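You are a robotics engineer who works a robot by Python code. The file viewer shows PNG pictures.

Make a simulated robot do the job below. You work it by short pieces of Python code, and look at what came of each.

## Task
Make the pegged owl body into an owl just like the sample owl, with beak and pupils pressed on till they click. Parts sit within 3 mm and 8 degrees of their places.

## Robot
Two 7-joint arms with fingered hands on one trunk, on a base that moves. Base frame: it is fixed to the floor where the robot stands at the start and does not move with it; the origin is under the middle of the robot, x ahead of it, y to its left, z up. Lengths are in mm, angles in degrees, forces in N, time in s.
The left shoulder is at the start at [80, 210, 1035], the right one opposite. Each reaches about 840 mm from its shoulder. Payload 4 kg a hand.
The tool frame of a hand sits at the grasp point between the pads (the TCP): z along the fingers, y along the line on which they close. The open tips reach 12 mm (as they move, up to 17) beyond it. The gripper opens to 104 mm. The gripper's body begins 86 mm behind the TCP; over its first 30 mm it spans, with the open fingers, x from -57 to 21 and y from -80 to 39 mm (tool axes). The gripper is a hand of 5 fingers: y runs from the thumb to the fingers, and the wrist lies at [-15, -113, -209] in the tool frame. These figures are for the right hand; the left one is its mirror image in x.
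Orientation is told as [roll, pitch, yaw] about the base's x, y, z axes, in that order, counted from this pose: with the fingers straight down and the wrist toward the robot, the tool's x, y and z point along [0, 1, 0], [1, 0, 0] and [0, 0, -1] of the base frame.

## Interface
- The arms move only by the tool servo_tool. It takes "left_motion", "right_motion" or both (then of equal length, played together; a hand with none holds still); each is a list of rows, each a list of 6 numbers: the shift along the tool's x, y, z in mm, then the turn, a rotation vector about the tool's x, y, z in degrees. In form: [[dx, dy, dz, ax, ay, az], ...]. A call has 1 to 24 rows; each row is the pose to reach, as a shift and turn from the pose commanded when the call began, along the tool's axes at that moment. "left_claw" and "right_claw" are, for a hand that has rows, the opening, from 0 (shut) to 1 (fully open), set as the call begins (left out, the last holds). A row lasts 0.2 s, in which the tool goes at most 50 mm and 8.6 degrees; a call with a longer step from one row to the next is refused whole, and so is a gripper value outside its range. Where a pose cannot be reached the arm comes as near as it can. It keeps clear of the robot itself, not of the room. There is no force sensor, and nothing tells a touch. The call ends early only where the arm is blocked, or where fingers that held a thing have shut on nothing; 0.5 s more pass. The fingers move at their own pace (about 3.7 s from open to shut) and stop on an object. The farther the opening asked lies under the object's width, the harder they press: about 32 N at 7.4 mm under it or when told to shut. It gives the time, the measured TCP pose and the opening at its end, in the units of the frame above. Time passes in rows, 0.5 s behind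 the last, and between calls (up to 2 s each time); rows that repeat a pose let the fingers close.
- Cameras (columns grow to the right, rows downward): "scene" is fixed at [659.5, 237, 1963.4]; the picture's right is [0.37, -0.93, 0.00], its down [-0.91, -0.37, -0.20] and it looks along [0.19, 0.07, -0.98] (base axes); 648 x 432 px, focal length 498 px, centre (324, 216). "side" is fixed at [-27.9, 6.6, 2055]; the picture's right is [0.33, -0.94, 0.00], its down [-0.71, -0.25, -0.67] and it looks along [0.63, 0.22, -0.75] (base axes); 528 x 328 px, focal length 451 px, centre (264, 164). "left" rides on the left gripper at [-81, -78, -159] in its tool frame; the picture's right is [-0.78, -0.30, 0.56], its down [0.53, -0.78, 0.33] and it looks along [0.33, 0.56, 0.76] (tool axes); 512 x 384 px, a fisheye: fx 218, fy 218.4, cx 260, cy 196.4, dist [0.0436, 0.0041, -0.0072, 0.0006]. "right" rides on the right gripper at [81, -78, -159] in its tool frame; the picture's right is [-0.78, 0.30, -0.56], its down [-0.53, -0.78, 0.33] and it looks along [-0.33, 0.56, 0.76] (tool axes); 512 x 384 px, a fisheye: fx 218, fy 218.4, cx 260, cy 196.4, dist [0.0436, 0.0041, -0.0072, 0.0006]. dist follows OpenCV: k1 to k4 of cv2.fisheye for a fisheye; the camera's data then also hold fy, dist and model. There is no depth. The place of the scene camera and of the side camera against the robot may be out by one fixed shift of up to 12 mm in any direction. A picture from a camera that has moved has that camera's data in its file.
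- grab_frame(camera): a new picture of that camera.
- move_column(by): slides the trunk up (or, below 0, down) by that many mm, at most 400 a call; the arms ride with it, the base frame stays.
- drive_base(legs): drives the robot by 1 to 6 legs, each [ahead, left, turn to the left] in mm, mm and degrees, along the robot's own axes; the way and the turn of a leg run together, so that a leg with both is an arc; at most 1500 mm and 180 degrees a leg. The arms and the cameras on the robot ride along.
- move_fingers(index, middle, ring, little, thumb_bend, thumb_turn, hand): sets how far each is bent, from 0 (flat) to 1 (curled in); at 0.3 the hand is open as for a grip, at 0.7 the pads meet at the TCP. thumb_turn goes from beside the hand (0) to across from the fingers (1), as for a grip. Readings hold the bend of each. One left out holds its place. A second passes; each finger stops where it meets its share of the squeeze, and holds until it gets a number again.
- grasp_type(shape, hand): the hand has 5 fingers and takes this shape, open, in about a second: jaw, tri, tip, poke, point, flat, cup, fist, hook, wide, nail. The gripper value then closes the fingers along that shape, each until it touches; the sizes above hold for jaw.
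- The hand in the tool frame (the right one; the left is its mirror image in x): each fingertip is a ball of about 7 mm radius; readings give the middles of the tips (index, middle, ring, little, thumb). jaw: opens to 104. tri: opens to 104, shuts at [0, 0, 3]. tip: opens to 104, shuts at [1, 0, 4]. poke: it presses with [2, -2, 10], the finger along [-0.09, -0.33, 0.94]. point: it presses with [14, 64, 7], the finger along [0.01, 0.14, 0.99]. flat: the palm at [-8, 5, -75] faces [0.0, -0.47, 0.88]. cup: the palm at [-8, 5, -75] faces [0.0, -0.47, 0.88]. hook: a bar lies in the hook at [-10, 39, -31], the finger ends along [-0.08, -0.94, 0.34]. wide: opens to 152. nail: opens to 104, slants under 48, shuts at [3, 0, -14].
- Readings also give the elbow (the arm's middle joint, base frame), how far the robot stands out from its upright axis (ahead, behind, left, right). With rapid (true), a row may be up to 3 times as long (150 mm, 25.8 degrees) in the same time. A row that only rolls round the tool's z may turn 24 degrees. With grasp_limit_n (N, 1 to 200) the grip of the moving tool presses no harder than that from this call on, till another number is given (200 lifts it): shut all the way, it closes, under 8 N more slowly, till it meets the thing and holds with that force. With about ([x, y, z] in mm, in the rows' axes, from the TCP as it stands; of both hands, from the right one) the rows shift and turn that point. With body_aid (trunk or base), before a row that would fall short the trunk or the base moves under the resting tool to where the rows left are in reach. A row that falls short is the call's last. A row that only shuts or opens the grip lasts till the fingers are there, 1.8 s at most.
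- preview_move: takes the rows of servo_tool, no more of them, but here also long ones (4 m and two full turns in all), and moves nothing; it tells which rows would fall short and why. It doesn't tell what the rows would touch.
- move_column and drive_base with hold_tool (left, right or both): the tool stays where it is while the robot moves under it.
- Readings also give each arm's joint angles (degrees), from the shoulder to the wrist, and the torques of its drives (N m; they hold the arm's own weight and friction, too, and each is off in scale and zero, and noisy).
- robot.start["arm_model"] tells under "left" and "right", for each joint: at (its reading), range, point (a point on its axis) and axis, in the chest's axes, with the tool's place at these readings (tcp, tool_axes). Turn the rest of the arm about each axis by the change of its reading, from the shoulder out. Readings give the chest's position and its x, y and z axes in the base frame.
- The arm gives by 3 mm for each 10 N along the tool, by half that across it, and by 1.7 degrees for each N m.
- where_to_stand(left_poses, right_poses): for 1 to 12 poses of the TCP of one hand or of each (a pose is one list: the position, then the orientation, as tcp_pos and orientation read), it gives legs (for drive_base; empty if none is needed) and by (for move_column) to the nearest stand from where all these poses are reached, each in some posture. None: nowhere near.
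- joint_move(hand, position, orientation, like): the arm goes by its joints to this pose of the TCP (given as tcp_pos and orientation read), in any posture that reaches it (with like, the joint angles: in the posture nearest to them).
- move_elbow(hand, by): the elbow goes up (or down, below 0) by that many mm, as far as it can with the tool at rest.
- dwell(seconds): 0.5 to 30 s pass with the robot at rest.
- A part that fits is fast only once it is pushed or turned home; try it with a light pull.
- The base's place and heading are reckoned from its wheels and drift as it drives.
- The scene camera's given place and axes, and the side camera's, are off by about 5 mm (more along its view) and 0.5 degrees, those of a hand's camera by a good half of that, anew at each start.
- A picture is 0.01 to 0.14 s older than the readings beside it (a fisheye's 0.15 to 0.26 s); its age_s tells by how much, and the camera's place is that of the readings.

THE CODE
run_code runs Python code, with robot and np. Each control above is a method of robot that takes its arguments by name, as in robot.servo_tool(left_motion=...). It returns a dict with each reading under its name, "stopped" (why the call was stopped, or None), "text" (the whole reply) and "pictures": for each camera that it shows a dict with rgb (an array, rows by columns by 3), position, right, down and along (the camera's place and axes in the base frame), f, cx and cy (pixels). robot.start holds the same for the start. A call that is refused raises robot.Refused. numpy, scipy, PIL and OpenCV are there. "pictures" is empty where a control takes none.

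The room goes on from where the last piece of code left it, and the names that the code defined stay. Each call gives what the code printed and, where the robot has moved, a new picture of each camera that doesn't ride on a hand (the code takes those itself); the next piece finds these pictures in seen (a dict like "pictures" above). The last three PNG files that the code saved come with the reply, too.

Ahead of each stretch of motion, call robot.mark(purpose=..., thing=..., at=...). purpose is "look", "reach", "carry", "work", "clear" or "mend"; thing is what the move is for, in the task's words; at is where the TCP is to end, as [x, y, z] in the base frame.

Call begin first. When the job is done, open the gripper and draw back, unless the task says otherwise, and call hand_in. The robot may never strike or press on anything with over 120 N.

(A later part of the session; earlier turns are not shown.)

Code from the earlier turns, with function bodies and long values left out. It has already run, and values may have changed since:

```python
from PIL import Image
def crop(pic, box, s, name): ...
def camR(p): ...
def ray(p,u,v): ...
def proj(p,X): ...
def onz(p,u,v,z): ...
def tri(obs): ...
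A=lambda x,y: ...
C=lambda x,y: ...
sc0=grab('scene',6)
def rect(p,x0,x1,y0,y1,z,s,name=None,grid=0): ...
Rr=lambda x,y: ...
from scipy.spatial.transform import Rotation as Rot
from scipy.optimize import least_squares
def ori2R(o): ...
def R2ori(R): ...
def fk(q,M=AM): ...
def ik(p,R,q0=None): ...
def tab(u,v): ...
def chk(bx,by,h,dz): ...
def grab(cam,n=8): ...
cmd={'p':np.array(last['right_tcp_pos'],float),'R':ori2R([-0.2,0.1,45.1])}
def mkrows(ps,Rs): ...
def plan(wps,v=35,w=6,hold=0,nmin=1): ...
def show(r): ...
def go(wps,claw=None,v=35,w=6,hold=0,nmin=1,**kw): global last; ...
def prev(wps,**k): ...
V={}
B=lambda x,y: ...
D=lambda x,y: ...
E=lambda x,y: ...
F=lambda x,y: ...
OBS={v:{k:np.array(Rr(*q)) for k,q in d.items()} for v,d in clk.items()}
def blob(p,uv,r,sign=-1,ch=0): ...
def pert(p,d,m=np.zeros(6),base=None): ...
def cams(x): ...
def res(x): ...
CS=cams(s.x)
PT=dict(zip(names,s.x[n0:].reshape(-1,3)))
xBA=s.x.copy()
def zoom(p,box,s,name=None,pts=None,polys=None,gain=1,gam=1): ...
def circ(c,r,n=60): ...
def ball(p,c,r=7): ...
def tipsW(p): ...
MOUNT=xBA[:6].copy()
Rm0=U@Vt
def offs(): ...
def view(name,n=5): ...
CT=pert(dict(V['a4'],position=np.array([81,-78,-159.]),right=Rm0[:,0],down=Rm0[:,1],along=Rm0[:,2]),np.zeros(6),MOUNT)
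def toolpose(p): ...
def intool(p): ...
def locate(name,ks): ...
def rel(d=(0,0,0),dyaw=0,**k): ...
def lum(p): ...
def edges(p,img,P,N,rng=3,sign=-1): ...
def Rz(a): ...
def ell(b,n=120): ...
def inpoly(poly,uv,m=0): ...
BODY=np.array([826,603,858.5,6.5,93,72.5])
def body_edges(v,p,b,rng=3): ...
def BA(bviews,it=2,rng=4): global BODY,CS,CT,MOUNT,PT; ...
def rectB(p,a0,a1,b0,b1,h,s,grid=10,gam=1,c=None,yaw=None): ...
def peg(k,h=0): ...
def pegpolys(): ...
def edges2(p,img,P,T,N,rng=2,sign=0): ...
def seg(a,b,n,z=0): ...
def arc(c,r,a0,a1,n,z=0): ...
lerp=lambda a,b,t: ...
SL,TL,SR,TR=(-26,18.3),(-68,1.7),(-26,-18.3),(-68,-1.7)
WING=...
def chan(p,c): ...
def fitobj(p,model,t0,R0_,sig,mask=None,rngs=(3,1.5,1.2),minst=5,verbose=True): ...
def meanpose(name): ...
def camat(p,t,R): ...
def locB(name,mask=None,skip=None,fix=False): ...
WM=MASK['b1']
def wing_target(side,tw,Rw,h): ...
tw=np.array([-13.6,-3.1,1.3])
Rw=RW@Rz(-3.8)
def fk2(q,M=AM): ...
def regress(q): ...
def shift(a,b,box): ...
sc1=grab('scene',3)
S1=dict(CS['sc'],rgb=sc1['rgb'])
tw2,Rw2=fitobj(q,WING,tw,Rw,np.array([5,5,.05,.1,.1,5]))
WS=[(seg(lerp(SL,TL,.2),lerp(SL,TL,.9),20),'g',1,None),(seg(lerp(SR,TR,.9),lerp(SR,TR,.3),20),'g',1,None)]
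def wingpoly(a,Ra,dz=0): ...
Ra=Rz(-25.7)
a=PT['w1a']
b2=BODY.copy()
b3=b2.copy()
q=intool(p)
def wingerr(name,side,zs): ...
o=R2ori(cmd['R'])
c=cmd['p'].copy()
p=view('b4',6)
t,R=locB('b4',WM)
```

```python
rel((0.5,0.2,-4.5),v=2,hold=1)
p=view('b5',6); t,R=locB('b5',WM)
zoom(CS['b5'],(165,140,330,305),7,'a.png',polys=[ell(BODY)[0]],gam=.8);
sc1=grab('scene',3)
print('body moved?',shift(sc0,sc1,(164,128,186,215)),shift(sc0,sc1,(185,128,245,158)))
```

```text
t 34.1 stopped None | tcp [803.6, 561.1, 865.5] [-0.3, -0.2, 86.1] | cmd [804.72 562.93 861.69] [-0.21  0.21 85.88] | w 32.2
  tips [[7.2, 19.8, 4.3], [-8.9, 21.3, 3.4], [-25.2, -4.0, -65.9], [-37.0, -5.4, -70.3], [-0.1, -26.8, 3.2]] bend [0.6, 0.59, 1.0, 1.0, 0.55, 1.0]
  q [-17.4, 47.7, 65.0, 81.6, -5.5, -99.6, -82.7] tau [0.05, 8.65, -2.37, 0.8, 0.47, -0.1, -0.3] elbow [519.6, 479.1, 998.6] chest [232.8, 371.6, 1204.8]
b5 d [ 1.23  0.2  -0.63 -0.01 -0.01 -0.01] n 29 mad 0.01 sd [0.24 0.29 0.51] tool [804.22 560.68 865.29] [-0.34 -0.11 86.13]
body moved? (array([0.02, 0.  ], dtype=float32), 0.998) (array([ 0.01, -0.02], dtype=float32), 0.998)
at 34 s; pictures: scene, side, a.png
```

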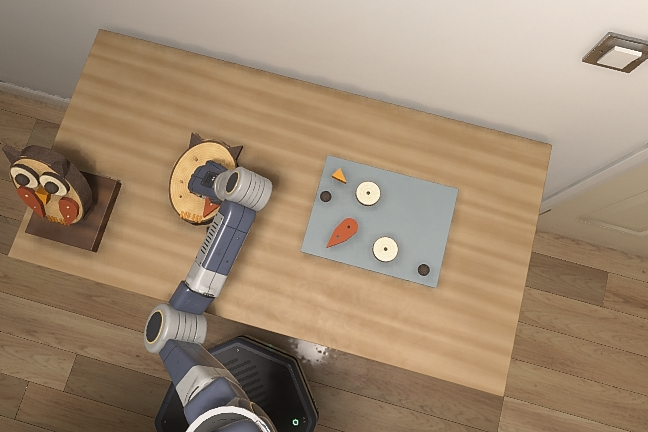

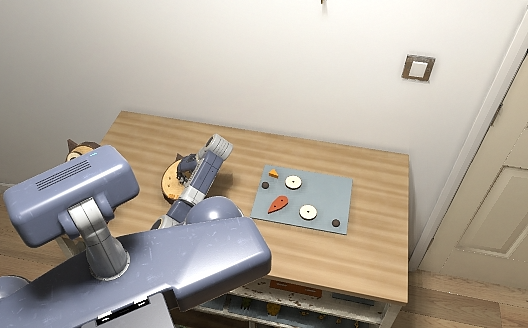

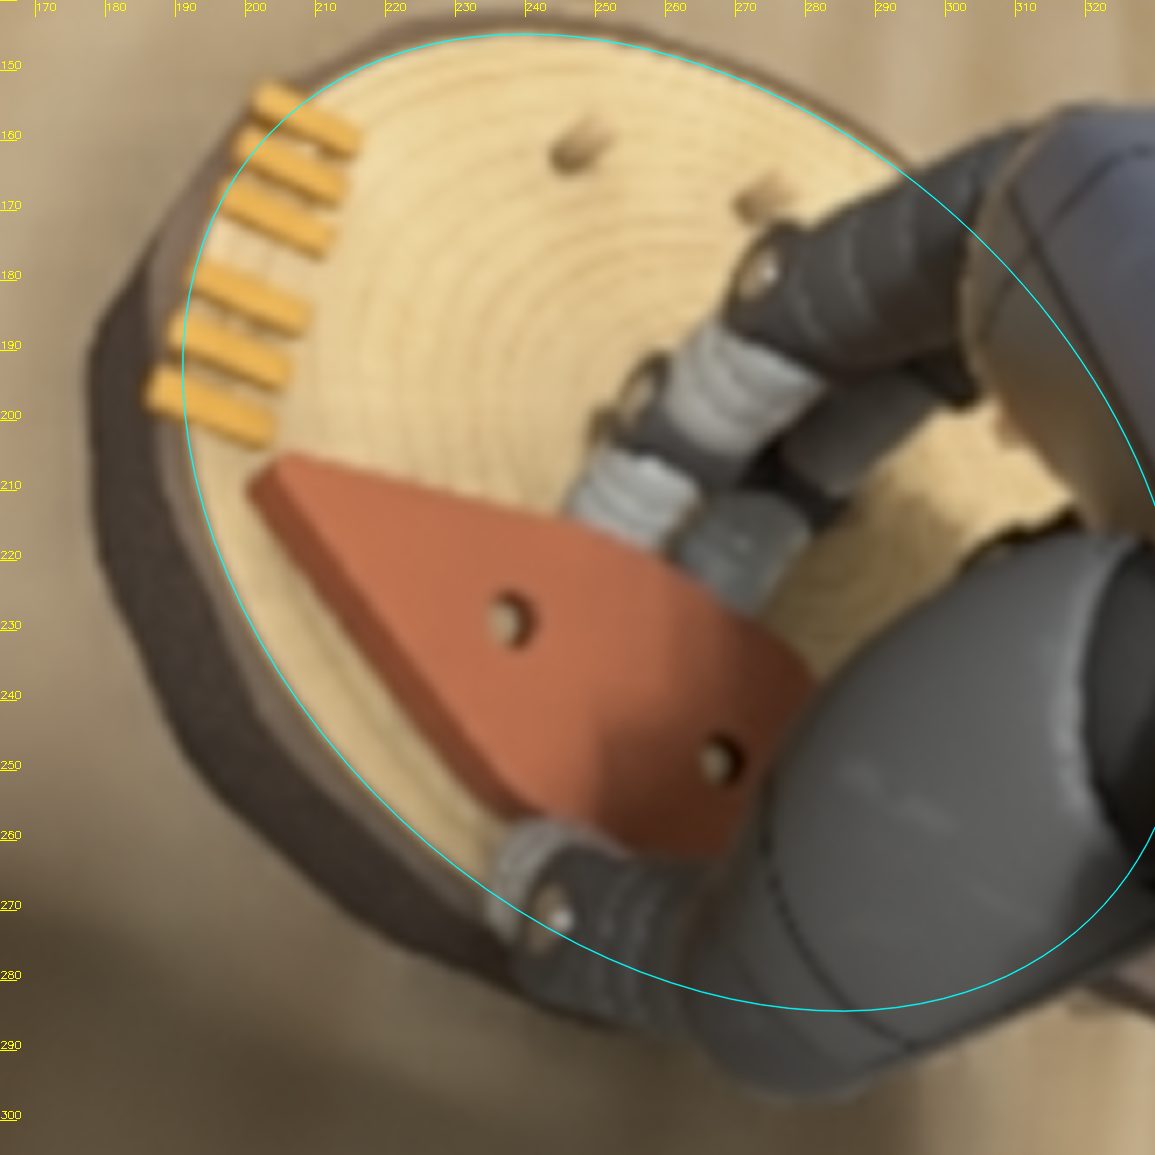

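```python
robot.mark(purpose="clear", thing="wing", at=[812,535,905])
rel((0,0,3.5),claw=0.5,hold=3)
c=cmd['p'].copy()
go([[*(c+[0,0,18]),0,0,85.5],[815,535,905,0,0,80]],v=18,hold=2)
p=view('b6',6); t,R=locB('b6',[])
zoom(CS['b6'],(165,120,330,285),7,'a.png',gam=.8);
```

```text
t 35.4 stopped None | tcp [804.2, 559.3, 868.1] [-0.2, 0.2, 86.1] | cmd [804.72 562.93 865.19] [-0.21  0.21 85.88] | w 50.9
  tips [[8.5, 33.1, 3.8], [-9.8, 32.5, 3.6], [-24.9, -6.0, -59.7], [-36.9, -8.7, -65.0], [-0.3, -34.0, 3.0]] bend [0.5, 0.5, 0.97, 0.98, 0.51, 1.0]
  q [-17.3, 47.9, 64.7, 81.9, -5.8, -100.0, -82.6] tau [-0.37, 10.98, -2.81, 2.63, 1.03, -0.26, -0.23] elbow [522.4, 478.4, 997.4] chest [233.7, 372.9, 1205.0]
t 36.8 stopped None | tcp [814.9, 531.9, 903.9] [-0.2, 0.0, 80.1] | cmd [815. 535. 905.] [ 0.  0. 80.] | w 51.0
  tips [[8.5, 33.1, 3.8], [-9.8, 32.5, 3.6], [-24.2, -6.7, -54.8], [-35.8, -8.4, -62.3], [-0.3, -34.0, 3.0]] bend [0.5, 0.5, 0.95, 0.96, 0.5, 1.0]
  q [-14.9, 50.8, 64.5, 87.3, -8.6, -104.5, -80.1] tau [-0.63, 10.48, -3.24, 2.09, 1.04, -0.14, -0.16] elbow [535.9, 482.8, 1008.8] chest [233.7, 372.8, 1205.5]
b6 d [ 0.92 -0.63  0.67  0.02 -0.05  0.01] n 47 mad 0.09 sd [0.34 0.24 0.42] tool [816.04 531.37 904.09] [-0.3  -0.06 80.11]
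at 37 s; pictures: scene, side, a.png
```

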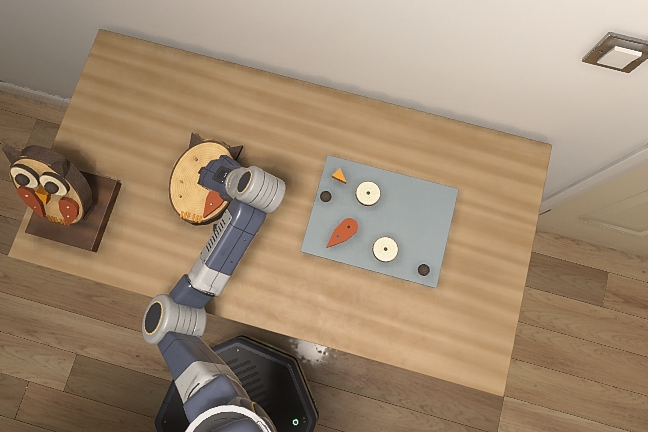

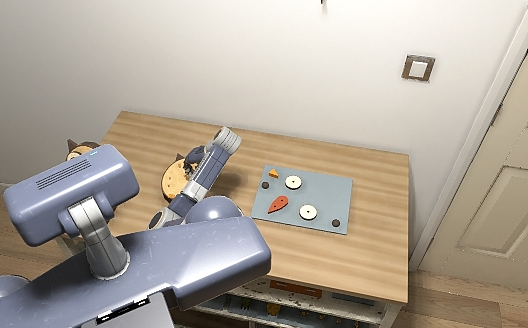

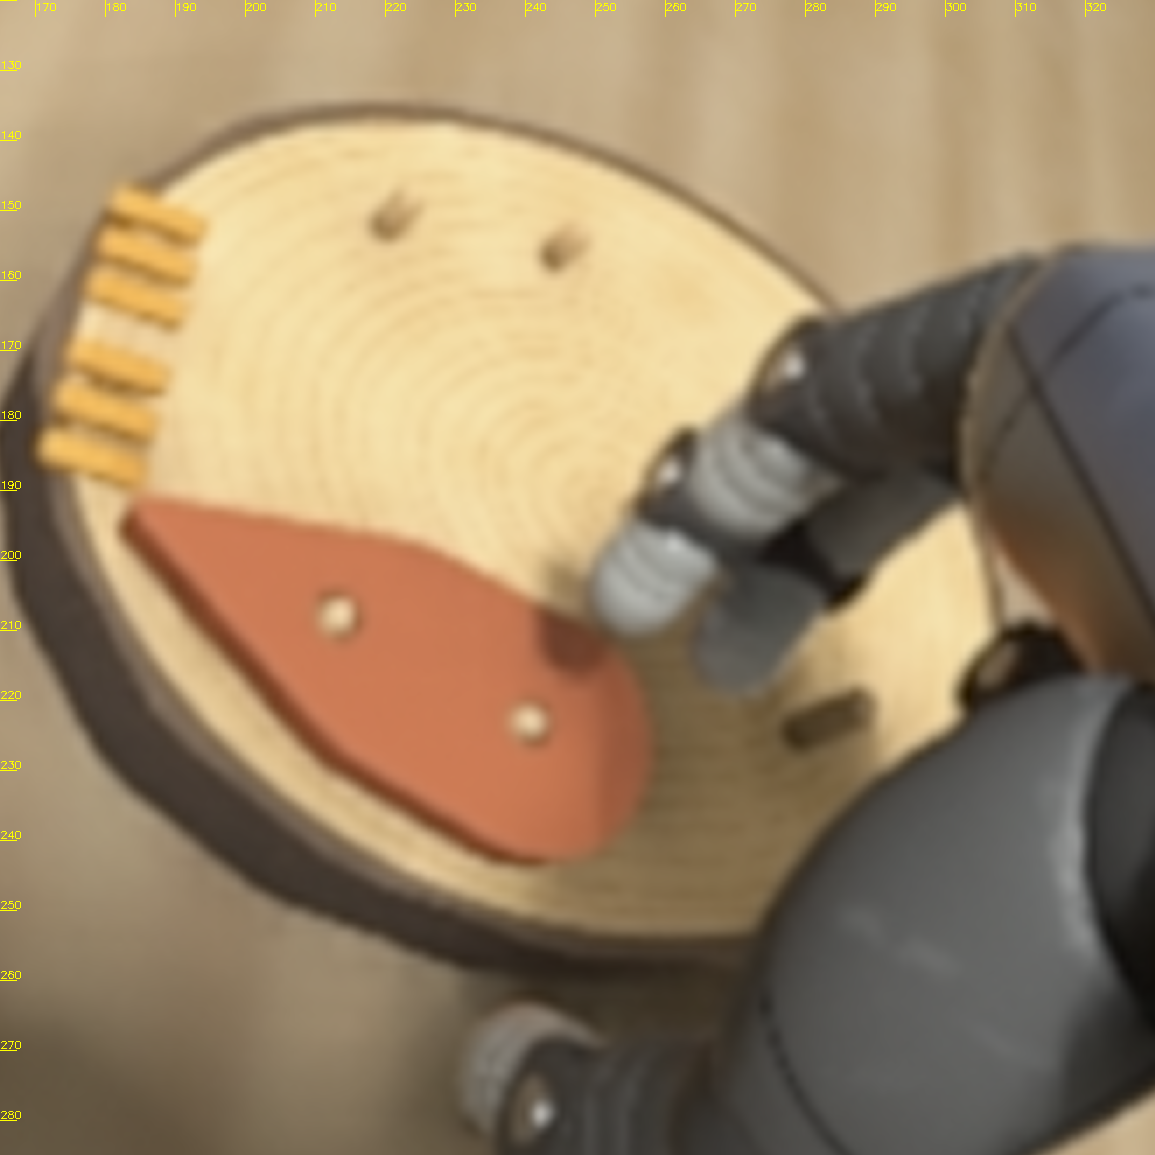

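```python
LAG={'a1':2.0,'a4':1.5,'a9':1.5}
def BA(bviews,it=2,rng=2.5):
    global CS,PT,BODY,MOUNT,CT,xB2
    names=sorted({k for d in OBS.values() for k in d}); views=list(dict.fromkeys(list(OBS)+bviews)); n0=15+6*len(views)
    V0={}
    for v in views:
        p=V[v]
        if v[0] not in 'ls' and 'tcp' in p:
            R2=ori2R(p['ori']); q=dict(p); q['position']=(p['position']+p['tcp']+R2@[81,-78,-159])/2
            q['right'],q['down'],q['along']=Rot.from_matrix([camR(p),R2@Rm0]).mean().as_matrix().T; p=q
        V0[v]=p
    def cams(x):
        return {v:pert(V0[v],x[15+6*i:21+6*i],x[6:12] if v[0]=='l' else np.zeros(6) if v[0]=='s' else x[0:6],x[12:15] if v in('r0','l0','sc','sd') else None) for i,v in enumerate(views)}
    x=np.r_[MOUNT,xBA[6:15],np.zeros(n0-15),BODY,np.array([PT[k] for k in names]).ravel()]
    top=[names.index(k) for k in ('w1a','w1b','w2a','d1','d2')]
    for j in range(it):
        ED={v:body_edges(v,CS[v],BODY,rng if j==0 else 1.5) for v in bviews}
        def res(x):
            cs=cams(x); X=x[n0+6:].reshape(-1,3); o=[x[0:6]/[3,3,3,.3,.3,.3],x[6:12]/[3,3,3,.3,.3,.3],x[12:15]/[50,50,5]]; P,_=ell(x[n0:n0+6])
            zt=X[top,2].mean(); o.append((X[top,2]-zt)/.2); o.append([(x[n0+2]-zt-17)/.4])
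            for i,v in enumerate(views):
                sp=LAG.get(v,.7)
                o.append(x[15+6*i:21+6*i]/([9,9,12,.5,.5,.5] if v[0]=='s' else [sp,sp,sp,.07,.07,.07]))
                if v in OBS:
                    ks=list(OBS[v]); sg=np.array([.2 if k[0] in 'wdp' else .6 for k in ks])[:,None]
                    o.append(((proj(cs[v],X[[names.index(k) for k in ks]])-np.array([OBS[v][k] for k in ks]))/sg).ravel())
                if v in ED:
                    ii,uv,n2=ED[v]; o.append(((proj(cs[v],P[ii])-uv)*n2).sum(1)/(1.2 if v[0]=='s' else .6))
            return np.concatenate(o)
        s=least_squares(res,x,loss='soft_l1',max_nfev=25); x=s.x
        CS.update(cams(x)); BODY=x[n0:n0+6].copy(); PT.update(zip(names,x[n0+6:].reshape(-1,3)))
    MOUNT=x[:6].copy(); xB2=x
    CT=pert(dict(V['a4'],position=np.array([81,-78,-159.]),right=Rm0[:,0],down=Rm0[:,1],along=Rm0[:,2]),np.zeros(6),MOUNT)
    print('cost',s.cost,len(s.fun),'mount',MOUNT,'body',BODY,'base',x[12:15])
    for i,v in enumerate(views):
        e=''
        if v in ED:
            ii,uv,n2=ED[v]; rr=((proj(CS[v],ell(BODY)[0][ii])-uv)*n2).sum(1); e=(len(ii),float(rr.mean().round(2)),float(rr.std().round(2)))
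        print(v,x[15+6*i:21+6*i],e)
BA(['a1','a2','b1','b2','b3','b4','b5','b6','r0','sc','sd'])
for k in ['w1a','w1b','w2a','d1','d2','m1','m4','k1','k2','k3']: print(k,PT[k])
print(np.linalg.norm(PT['w1a']-PT['w1b']),[np.linalg.norm(PT[a]-PT[b]) for a,b in (('p1','p2'),('p3','p4'),('p1','p3'),('p2','p4'))])
ims=[rectB(CS[v],-65,65,-65,65,0,6) for v in ('a1','a2','b1','b6')]
Image.fromarray(np.vstack([np.hstack(ims[:2]),np.hstack(ims[2:])])).save('a.png')
```

```text
cost 74.07634387419273 1017 mount [ 1.69  0.41  4.04 -0.31  0.07  0.01] body [827.98 602.21 853.95   6.81  94.67  72.98] base [-3.76 -4.21  0.05]
a3 [ 0.28 -0.99 -1.62 -0.05  0.02 -0.03] 
a2 [-0.15  1.24 -0.47 -0.01  0.01  0.02] (77, 0.02, 0.18)
a1 [ 0.95 -0.26 -1.19  0.    0.03 -0.03] (73, -0.0, 0.12)
r1 [ 0.01 -0.16  0.58 -0.01 -0.05  0.01] 
r0 [-0.13 -0.28  1.99  0.1  -0.01 -0.02] (63, -0.11, 0.13)
l0 [ 0.17  0.31  0.14  0.04 -0.02  0.03] 
l1 [ 0.1  -0.46 -0.08 -0.06 -0.   -0.03] 
sc [-5.04 -5.06 -5.    0.01  0.19  0.18] (103, -0.01, 0.22)
sd [-1.08  0.01  0.87  0.16  0.03  0.02] (103, -0.05, 0.21)
a4 [ 0.2  -0.38  0.25 -0.   -0.    0.01] 
a6 [-0.5   0.51  0.49  0.01 -0.01  0.01] 
a9 [ 0.19 -0.47 -2.32 -0.01  0.01 -0.  ] 
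b1 [-0.78  0.44 -0.38  0.02  0.01  0.03] (45, 0.04, 0.11)
b2 [-0.38 -0.89  0.22  0.    0.    0.  ] (32, 0.06, 0.16)
b3 [ 0.61  0.23 -0.15 -0.   -0.01 -0.01] (31, -0.04, 0.12)
b4 [ 1.07 -0.02 -0.27 -0.01 -0.02 -0.01] (29, -0.04, 0.14)
b5 [-0.07  0.32 -0.08 -0.    0.01  0.  ] (29, -0.02, 0.13)
b6 [-0.13 -0.01  0.53  0.02 -0.01  0.01] (47, 0.04, 0.11)
w1a [856.67 253.95 838.34]
w1b [826.04 268.67 838.21]
w2a [951.47  96.63 838.24]
d1 [948.2  241.37 838.31]
d2 [840.9  157.75 838.23]
m1 [1000.8   364.36  827.12]
m4 [765.18 335.12 825.34]
k1 [954.2  335.   845.31]
k2 [977.84 324.23 844.37]
k3 [952.11 302.57 844.17]
33.98167973850687 [np.float64(34.33690564894656), np.float64(34.11087591591678), np.float64(91.98012545648129), np.float64(75.02484313144998)]
at 37 s; pictures: a.png
```

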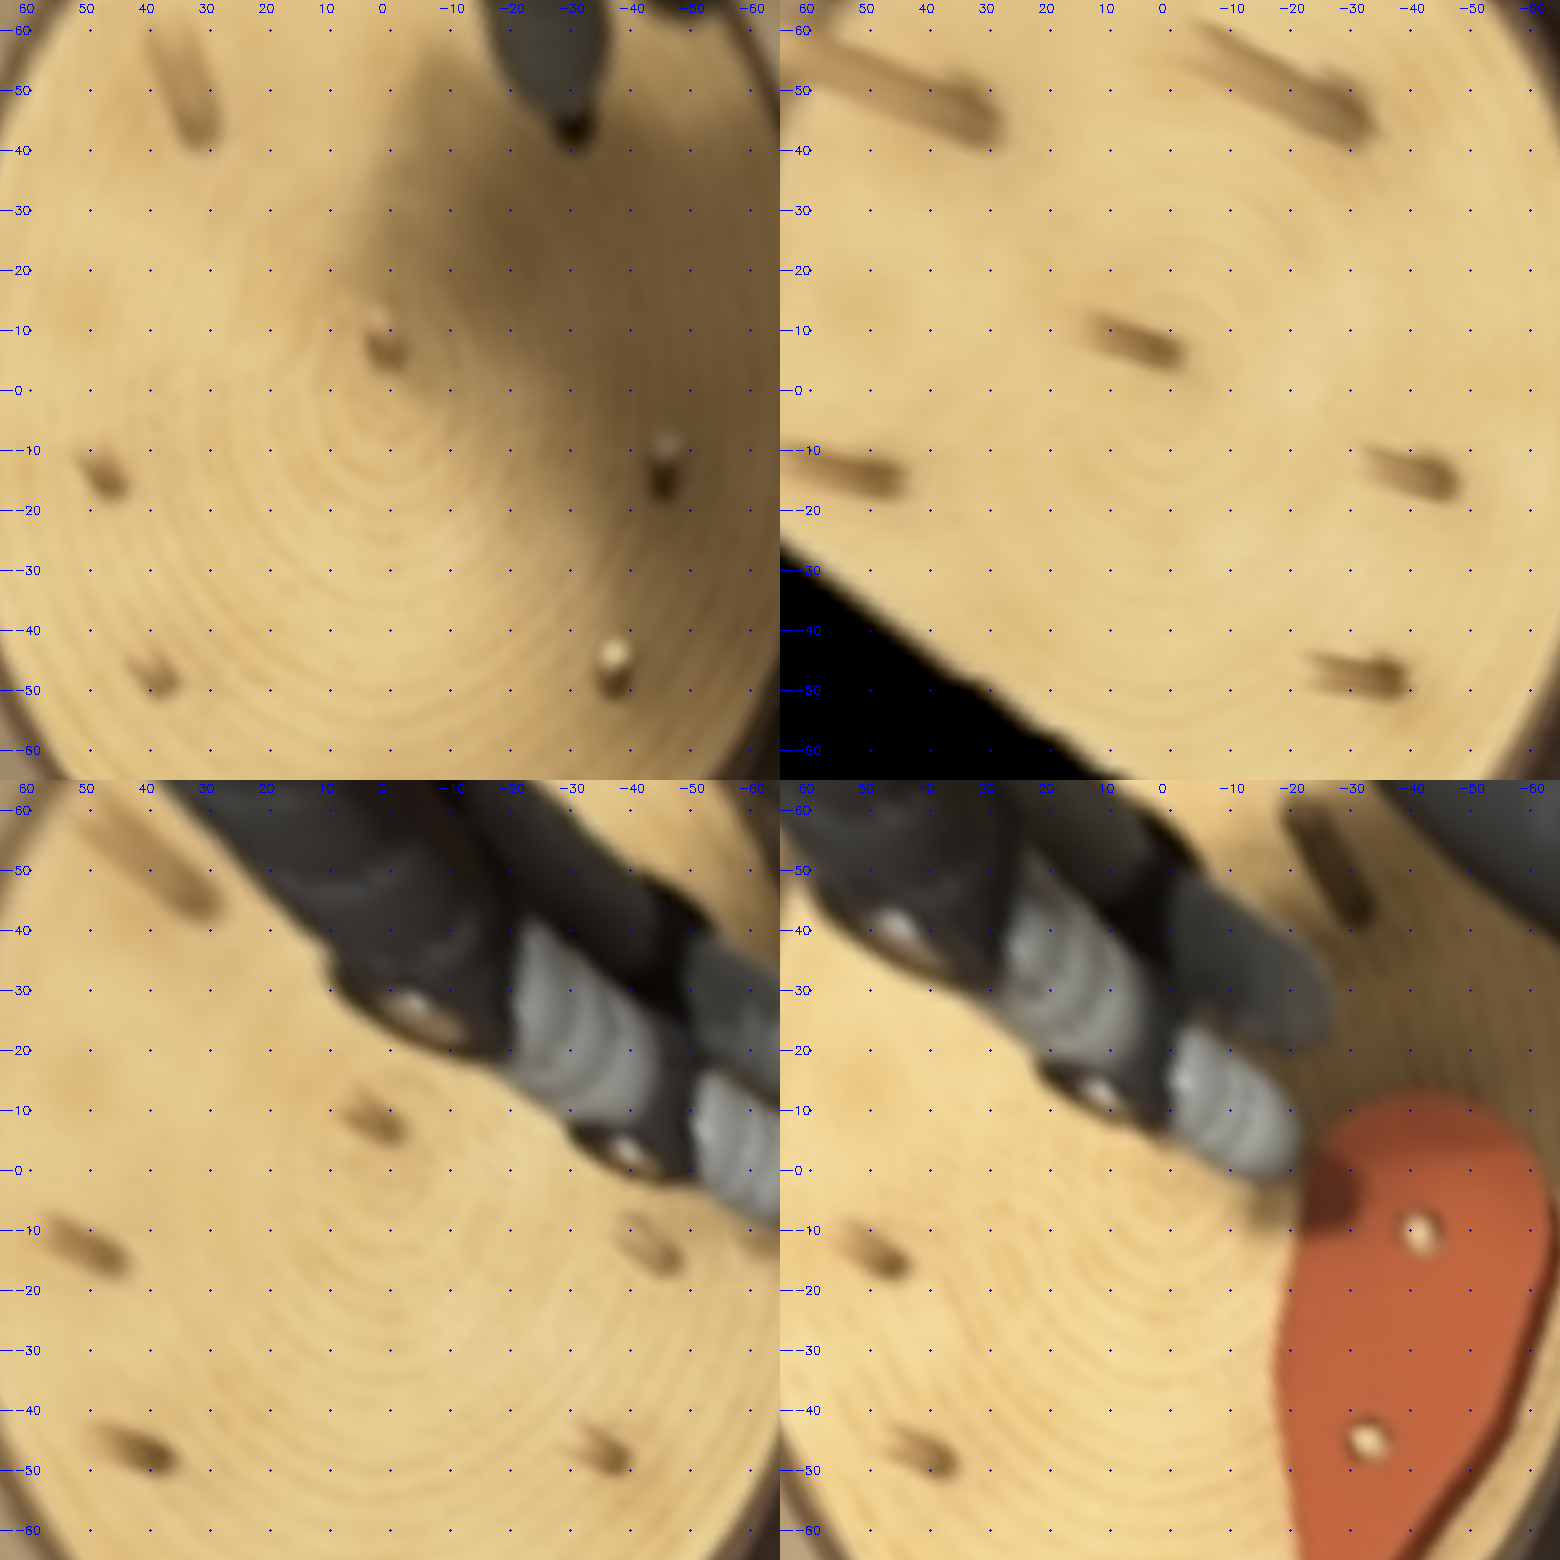

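```python
PEG={'eL':(44.0,31.3),'eR':(43.8,-31.0),'k':(6.2,0.2),'La':(-15.3,46.25),'Lb':(-48.3,38.0),'Ra':(-15.3,-45.75),'Rb':(-48.2,-37.4)}
Pm=np.array([[*PEG[k],9.5] for k in ('La','Lb','Ra','Rb')]); Pw=np.array([PT[k] for k in ('p1','p2','p3','p4')])
Rs=Rot.align_vectors(Pw-Pw.mean(0),Pm-Pm.mean(0))[0].as_matrix(); ts=Pw.mean(0)-Rs@Pm.mean(0)
Pe,Ne=ell(np.r_[0,0,0,0,BODY[4:]]); ang=np.arange(120)*3; k_=(ang<35)|(ang>325)|((ang>70)&(ang<85))|((ang>275)&(ang<290))
SM=[((Pe[k_],np.cross([0,0,1],Ne[k_]),Ne[k_]),'l',-1),(arc(PEG['eL'],27.5,0,360,40,8),'b',-1),(arc(PEG['eR'],27.5,0,360,40,8),'b',-1)]
def inframe(p,t,R):
    q=dict(p); q['position']=R.T@(p['position']-t); q['right'],q['down'],q['along']=(R.T@camR(p)).T; return q
sv=['r1','l1','sc','sd']; x=np.zeros(6+12+4)
def spose(x,i): return ts+x[:3]+x[6+3*i:9+3*i],Rs@Rot.from_rotvec(x[3:6],degrees=True).as_matrix()
for rng in (2,1.2,1):
    ED=[]
    for i,v in enumerate(sv):
        t,R=spose(x,i)
        for j,((P,T,N),c,sg) in enumerate(SM):
            uv,n2,st=edges2(CS[v],chan(CS[v],c),P@R.T+t,T@R.T,N@R.T,rng,sg); ok=st>12; ED.append((i,j,P[ok],uv[ok],n2[ok]))
    def f(x):
        o=[x[6:18]/.7,x[18:]/.5]
        for i,j,P,uv,n2 in ED:
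            t,R=spose(x,i); o.append((((proj(CS[sv[i]],P@R.T+t)-uv)*n2).sum(1)+(x[18+i] if j else 0))/.3)
        for i,v in enumerate(sv):
            t,R=spose(x,i); o.append(((proj(CS[v],Pm@R.T+t)-np.array([OBS[v][k] for k in ('p1','p2','p3','p4')]))/.2).ravel())
        return np.concatenate(o)
    s=least_squares(f,x,loss='soft_l1'); x=s.x
print(x,s.cost,len(s.fun))
SV={v:inframe(CS[v],*spose(x,i)) for i,v in enumerate(sv)}
ims=[rect(dict(SV[v],rgb=255*(SV[v]['rgb']/255)**.7),-30,35,-32,32,14,11,None,10) for v in sv]
Image.fromarray(np.vstack([np.hstack(ims[:2]),np.hstack(ims[2:])])).save('a.png')
kc=(PT['k1']+PT['k2']+PT['k3'])/3; kc[2]=844.3
ims=[rectB(CS[v],-32,25,-28,28,0,11,c=kc,yaw=63,gam=.8) for v in ('a1','a3','a4','sc')]
Image.fromarray(np.vstack([np.hstack(ims[:2]),np.hstack(ims[2:])])).save('b.png')
```

```text
[ 0.03  0.54 -0.92 -0.28 -0.34  0.57  0.07 -0.09 -0.19  0.23  0.02 -0.59 -0.68 -0.05  0.42  0.21  0.13  0.3   0.15 -0.05  0.07 -0.03] 155.11839645976772 493
at 37 s; pictures: a.png, b.png
```

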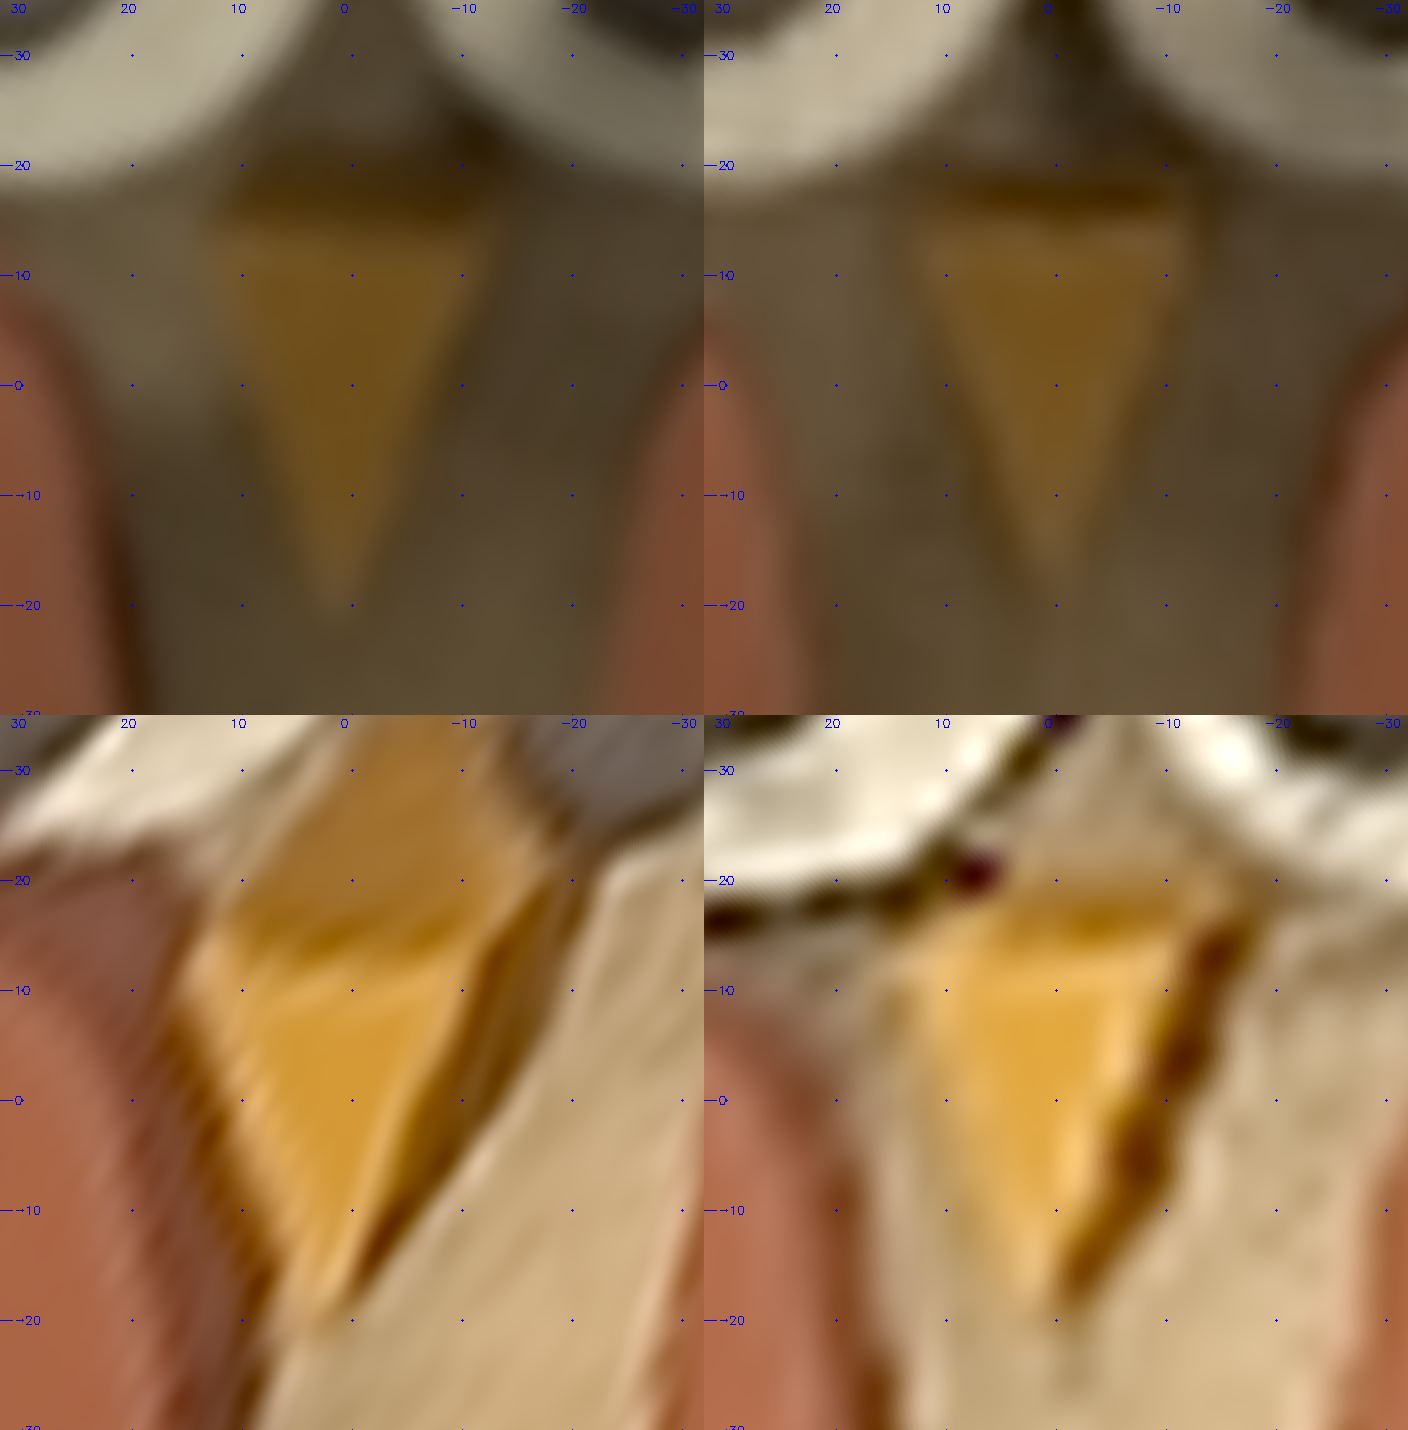

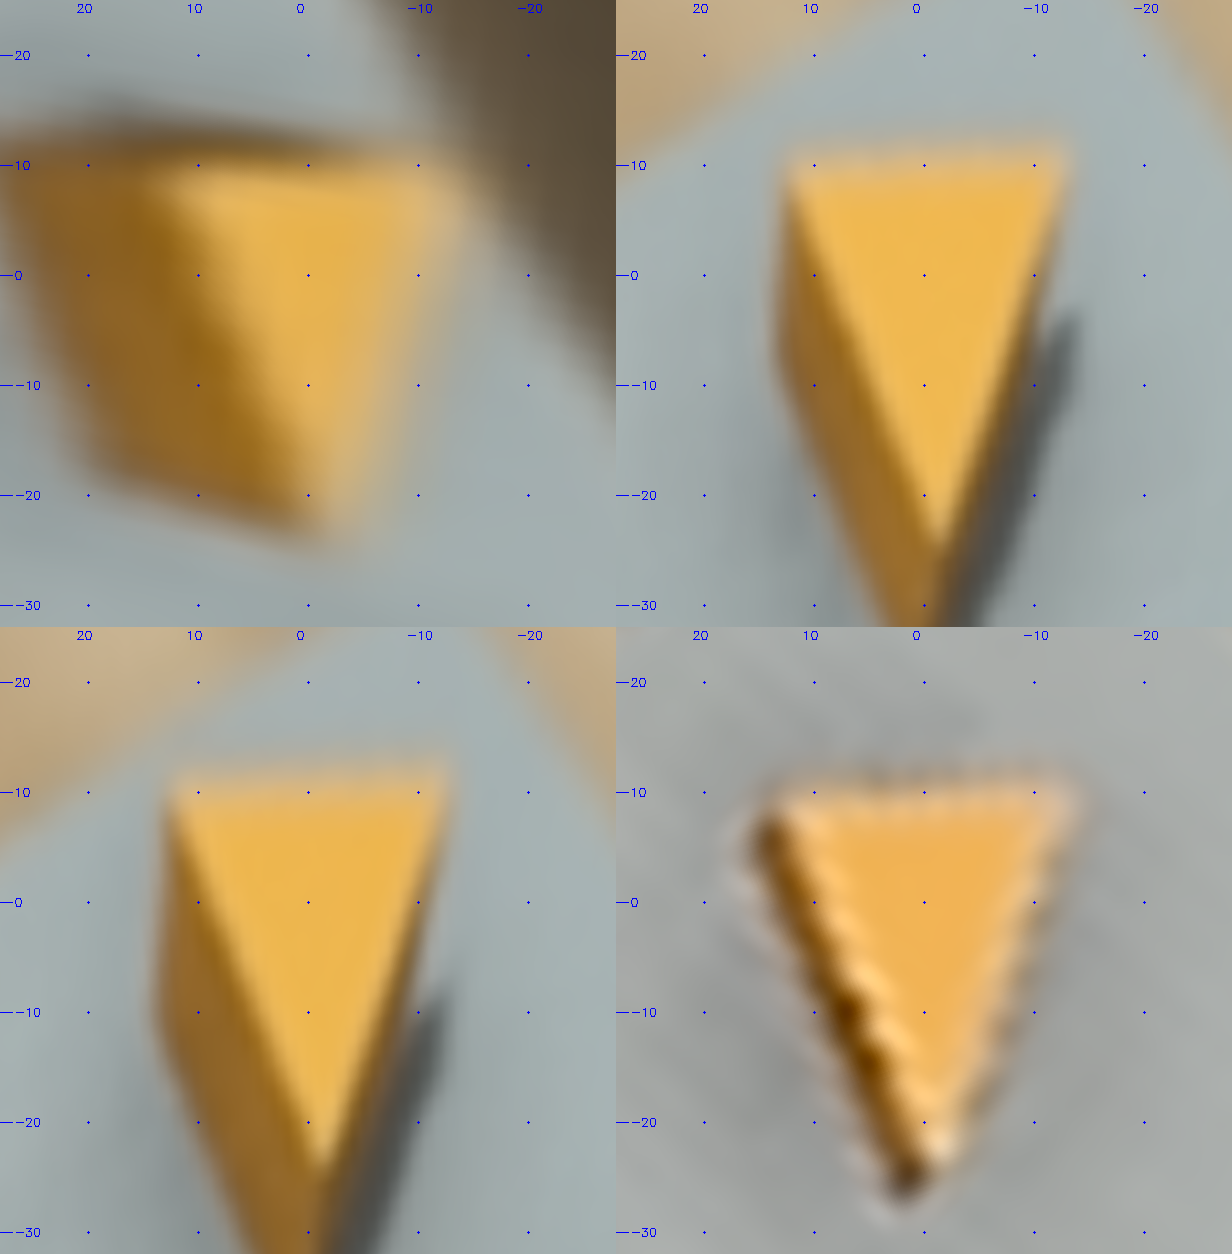

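```python
def beakgeo(w,L,a0=0,z=0,lo=.15,hi=.85):
    A_,B_,C_=(a0,-w),(a0,w),(a0-L,0)
    return [seg(lerp(A_,B_,lo),lerp(A_,B_,hi),12,z),seg(lerp(B_,C_,lo),lerp(B_,C_,.8),14,z),seg(lerp(C_,A_,.2),lerp(C_,A_,hi),14,z)]
def fitbeak(cams,x0,sig):
    x=np.array(x0,float)
    def geo(x): 
        R=Rz(x[3]); return [(P@R.T+x[:3],T@R.T,N@R.T) for P,T,N in beakgeo(x[4],x[5])]
    for rng in (2,1.2,1):
        ED=[(p,j,*edges2(p,chan(p,'r'),*g,rng,-1)) for p in cams for j,g in enumerate(geo(x))]
        def f(x):
            G=geo(x); return np.concatenate([(x-x0)/sig]+[(((proj(p,G[j][0])-uv)*n2).sum(1)/.3)[st>3] for p,j,uv,n2,st in ED])
        s=least_squares(f,x,loss='soft_l1'); x=s.x
    G=geo(x)
    print(x,np.sqrt(np.diag(np.linalg.inv(s.jac.T@s.jac))),[round(float(np.median(((proj(p,G[j][0])-uv)*n2).sum(1))),2) for p,j,uv,n2,st in ED]); return x
fitbeak([SV[v] for v in sv],[15.5,.2,15,0,13,37],np.array([9,9,9,9,9,9]))
fitbeak([SV[v] for v in sv],[15.5,.2,15,0,13,37],np.array([9,.1,9,.1,9,9]))
b0=kc+Rz(63)@[11,0,0]
BK=fitbeak([CS[v] for v in ('a1','a3','a4','a6','a9','sc','sd','r0','l0')],[*b0,60,13,37],np.array([9,9,9,9,9,9]))
def beakpoly(t,R,dz=0,w=13,L=36): return np.array([[0,-w,dz],[0,w,dz],[-L,0,dz]])@R.T+t
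zoom(CS['a4'],(85,40,180,95),12,'a.png',polys=[beakpoly(BK[:3],Rz(BK[3]),0,*BK[4:]),beakpoly(BK[:3],Rz(BK[3]),-15,*BK[4:])],gam=.7);
```

```text
[15.4   0.27 16.07 -0.83 13.31 36.24] [0.18 0.19 0.19 0.55 0.23 0.67] [0.08, -0.09, -0.0, -0.21, 0.16, 0.16, -0.11, 0.0, 0.01, 0.09, 0.0, -0.1]
[15.45  0.34 16.23 -0.05 13.31 36.08] [0.17 0.11 0.18 0.12 0.23 0.67] [0.06, -0.2, -0.04, -0.13, 0.1, 0.2, -0.12, -0.0, 0.06, 0.13, -0.0, -0.1]
[965.69 329.58 845.41  65.64  13.24  36.61] [0.09 0.1  0.09 0.24 0.1  0.29] [-0.0, -0.1, 0.0, 0.15, 0.1, -0.05, 0.0, 0.01, 0.15, -0.09, 0.05, 0.01, 0.0, 0.1, -0.0, 0.0, -0.2, 0.1, -0.05, -0.05, -0.2, -0.2, -0.1, -0.2, 0.45, -0.1, -0.05]
at 37 s; pictures: a.png
```

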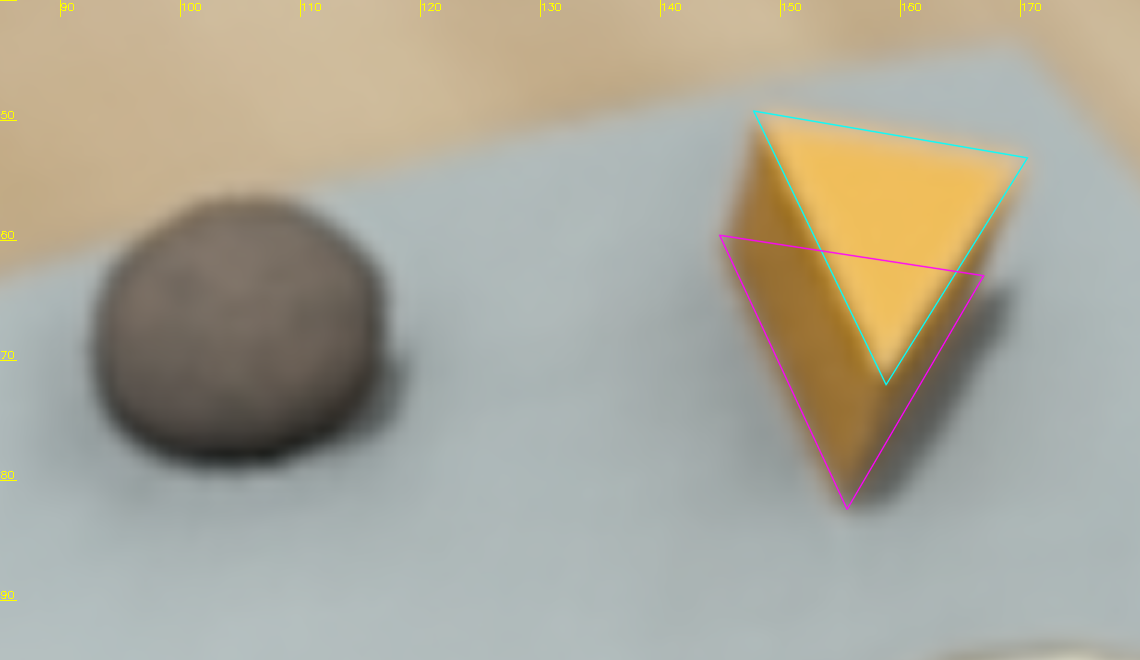

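```python
robot.mark(purpose="reach", thing="beak", at=[958,313,843])
wp=[[905,400,905,0,0,71],[957,314,872,0,0,65.6]]
prev(wp+[[959,315,840,0,0,65.6]])
go(wp,claw=0.465,hold=2)
def locate(name,ks,rng=None):
    t0,R0_=meanpose(name); p0=camat(V[name],t0,R0_); ob={}
    for k in ks:
        ob[k]=blob(p0,proj(p0,PT[k])[0],7.5 if k[0]=='d' else 6)
    f=lambda d: np.r_[d/[1,1,1,.07,.07,.07],((proj(pert(p0,d),[PT[k] for k in ks])-np.array([ob[k] for k in ks]))/.15).ravel()]
    s=least_squares(f,np.zeros(6),loss='soft_l1'); CS[name]=pert(p0,s.x); t,R=toolpose(CS[name])
    print(name,s.x,'res',s.fun[6:]*.15,'tool',t,R2ori(R)); return t,R
p=view('c1',5); crop(p,(0,0,512,384),2.5,'a.png')
t,R=meanpose('c1'); p=camat(p,t,R)
zoom(p,(180,170,310,300),8,'b.png',polys=[beakpoly(BK[:3],Rz(BK[3]))]+[ball(p,t+R@c) for c in p['tips'][[0,1,4]]],gam=.7);
```

```text
every row is in reach
right fingertips at the last pose, as now bent (base frame): [[963.0, 347.0, 837.0], [980.0, 340.0, 837.0], [978.0, 296.0, 896.0], [987.0, 291.0, 903.0], [944.0, 282.0, 838.0]]
t 39.8 stopped None | tcp [954.4, 313.8, 873.6] [0.1, -0.1, 65.7] | cmd [957. 314. 872.] [ 0.   0.  65.6] | w 48.2
  tips [[8.9, 31.0, 4.3], [-9.0, 31.2, 4.2], [-24.2, -6.7, -54.8], [-35.8, -8.4, -62.3], [-0.7, -32.0, 2.5]] bend [0.51, 0.51, 0.95, 0.96, 0.51, 1.0]
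  q [28.0, 59.1, 60.8, 58.5, -11.5, -98.4, -92.4] tau [-0.44, 13.55, -2.32, 2.56, 1.1, -0.46, -0.23] elbow [673.7, 369.5, 1044.2] chest [233.2, 372.2, 1205.9]
at 40 s; pictures: scene, side, a.png, b.png
```

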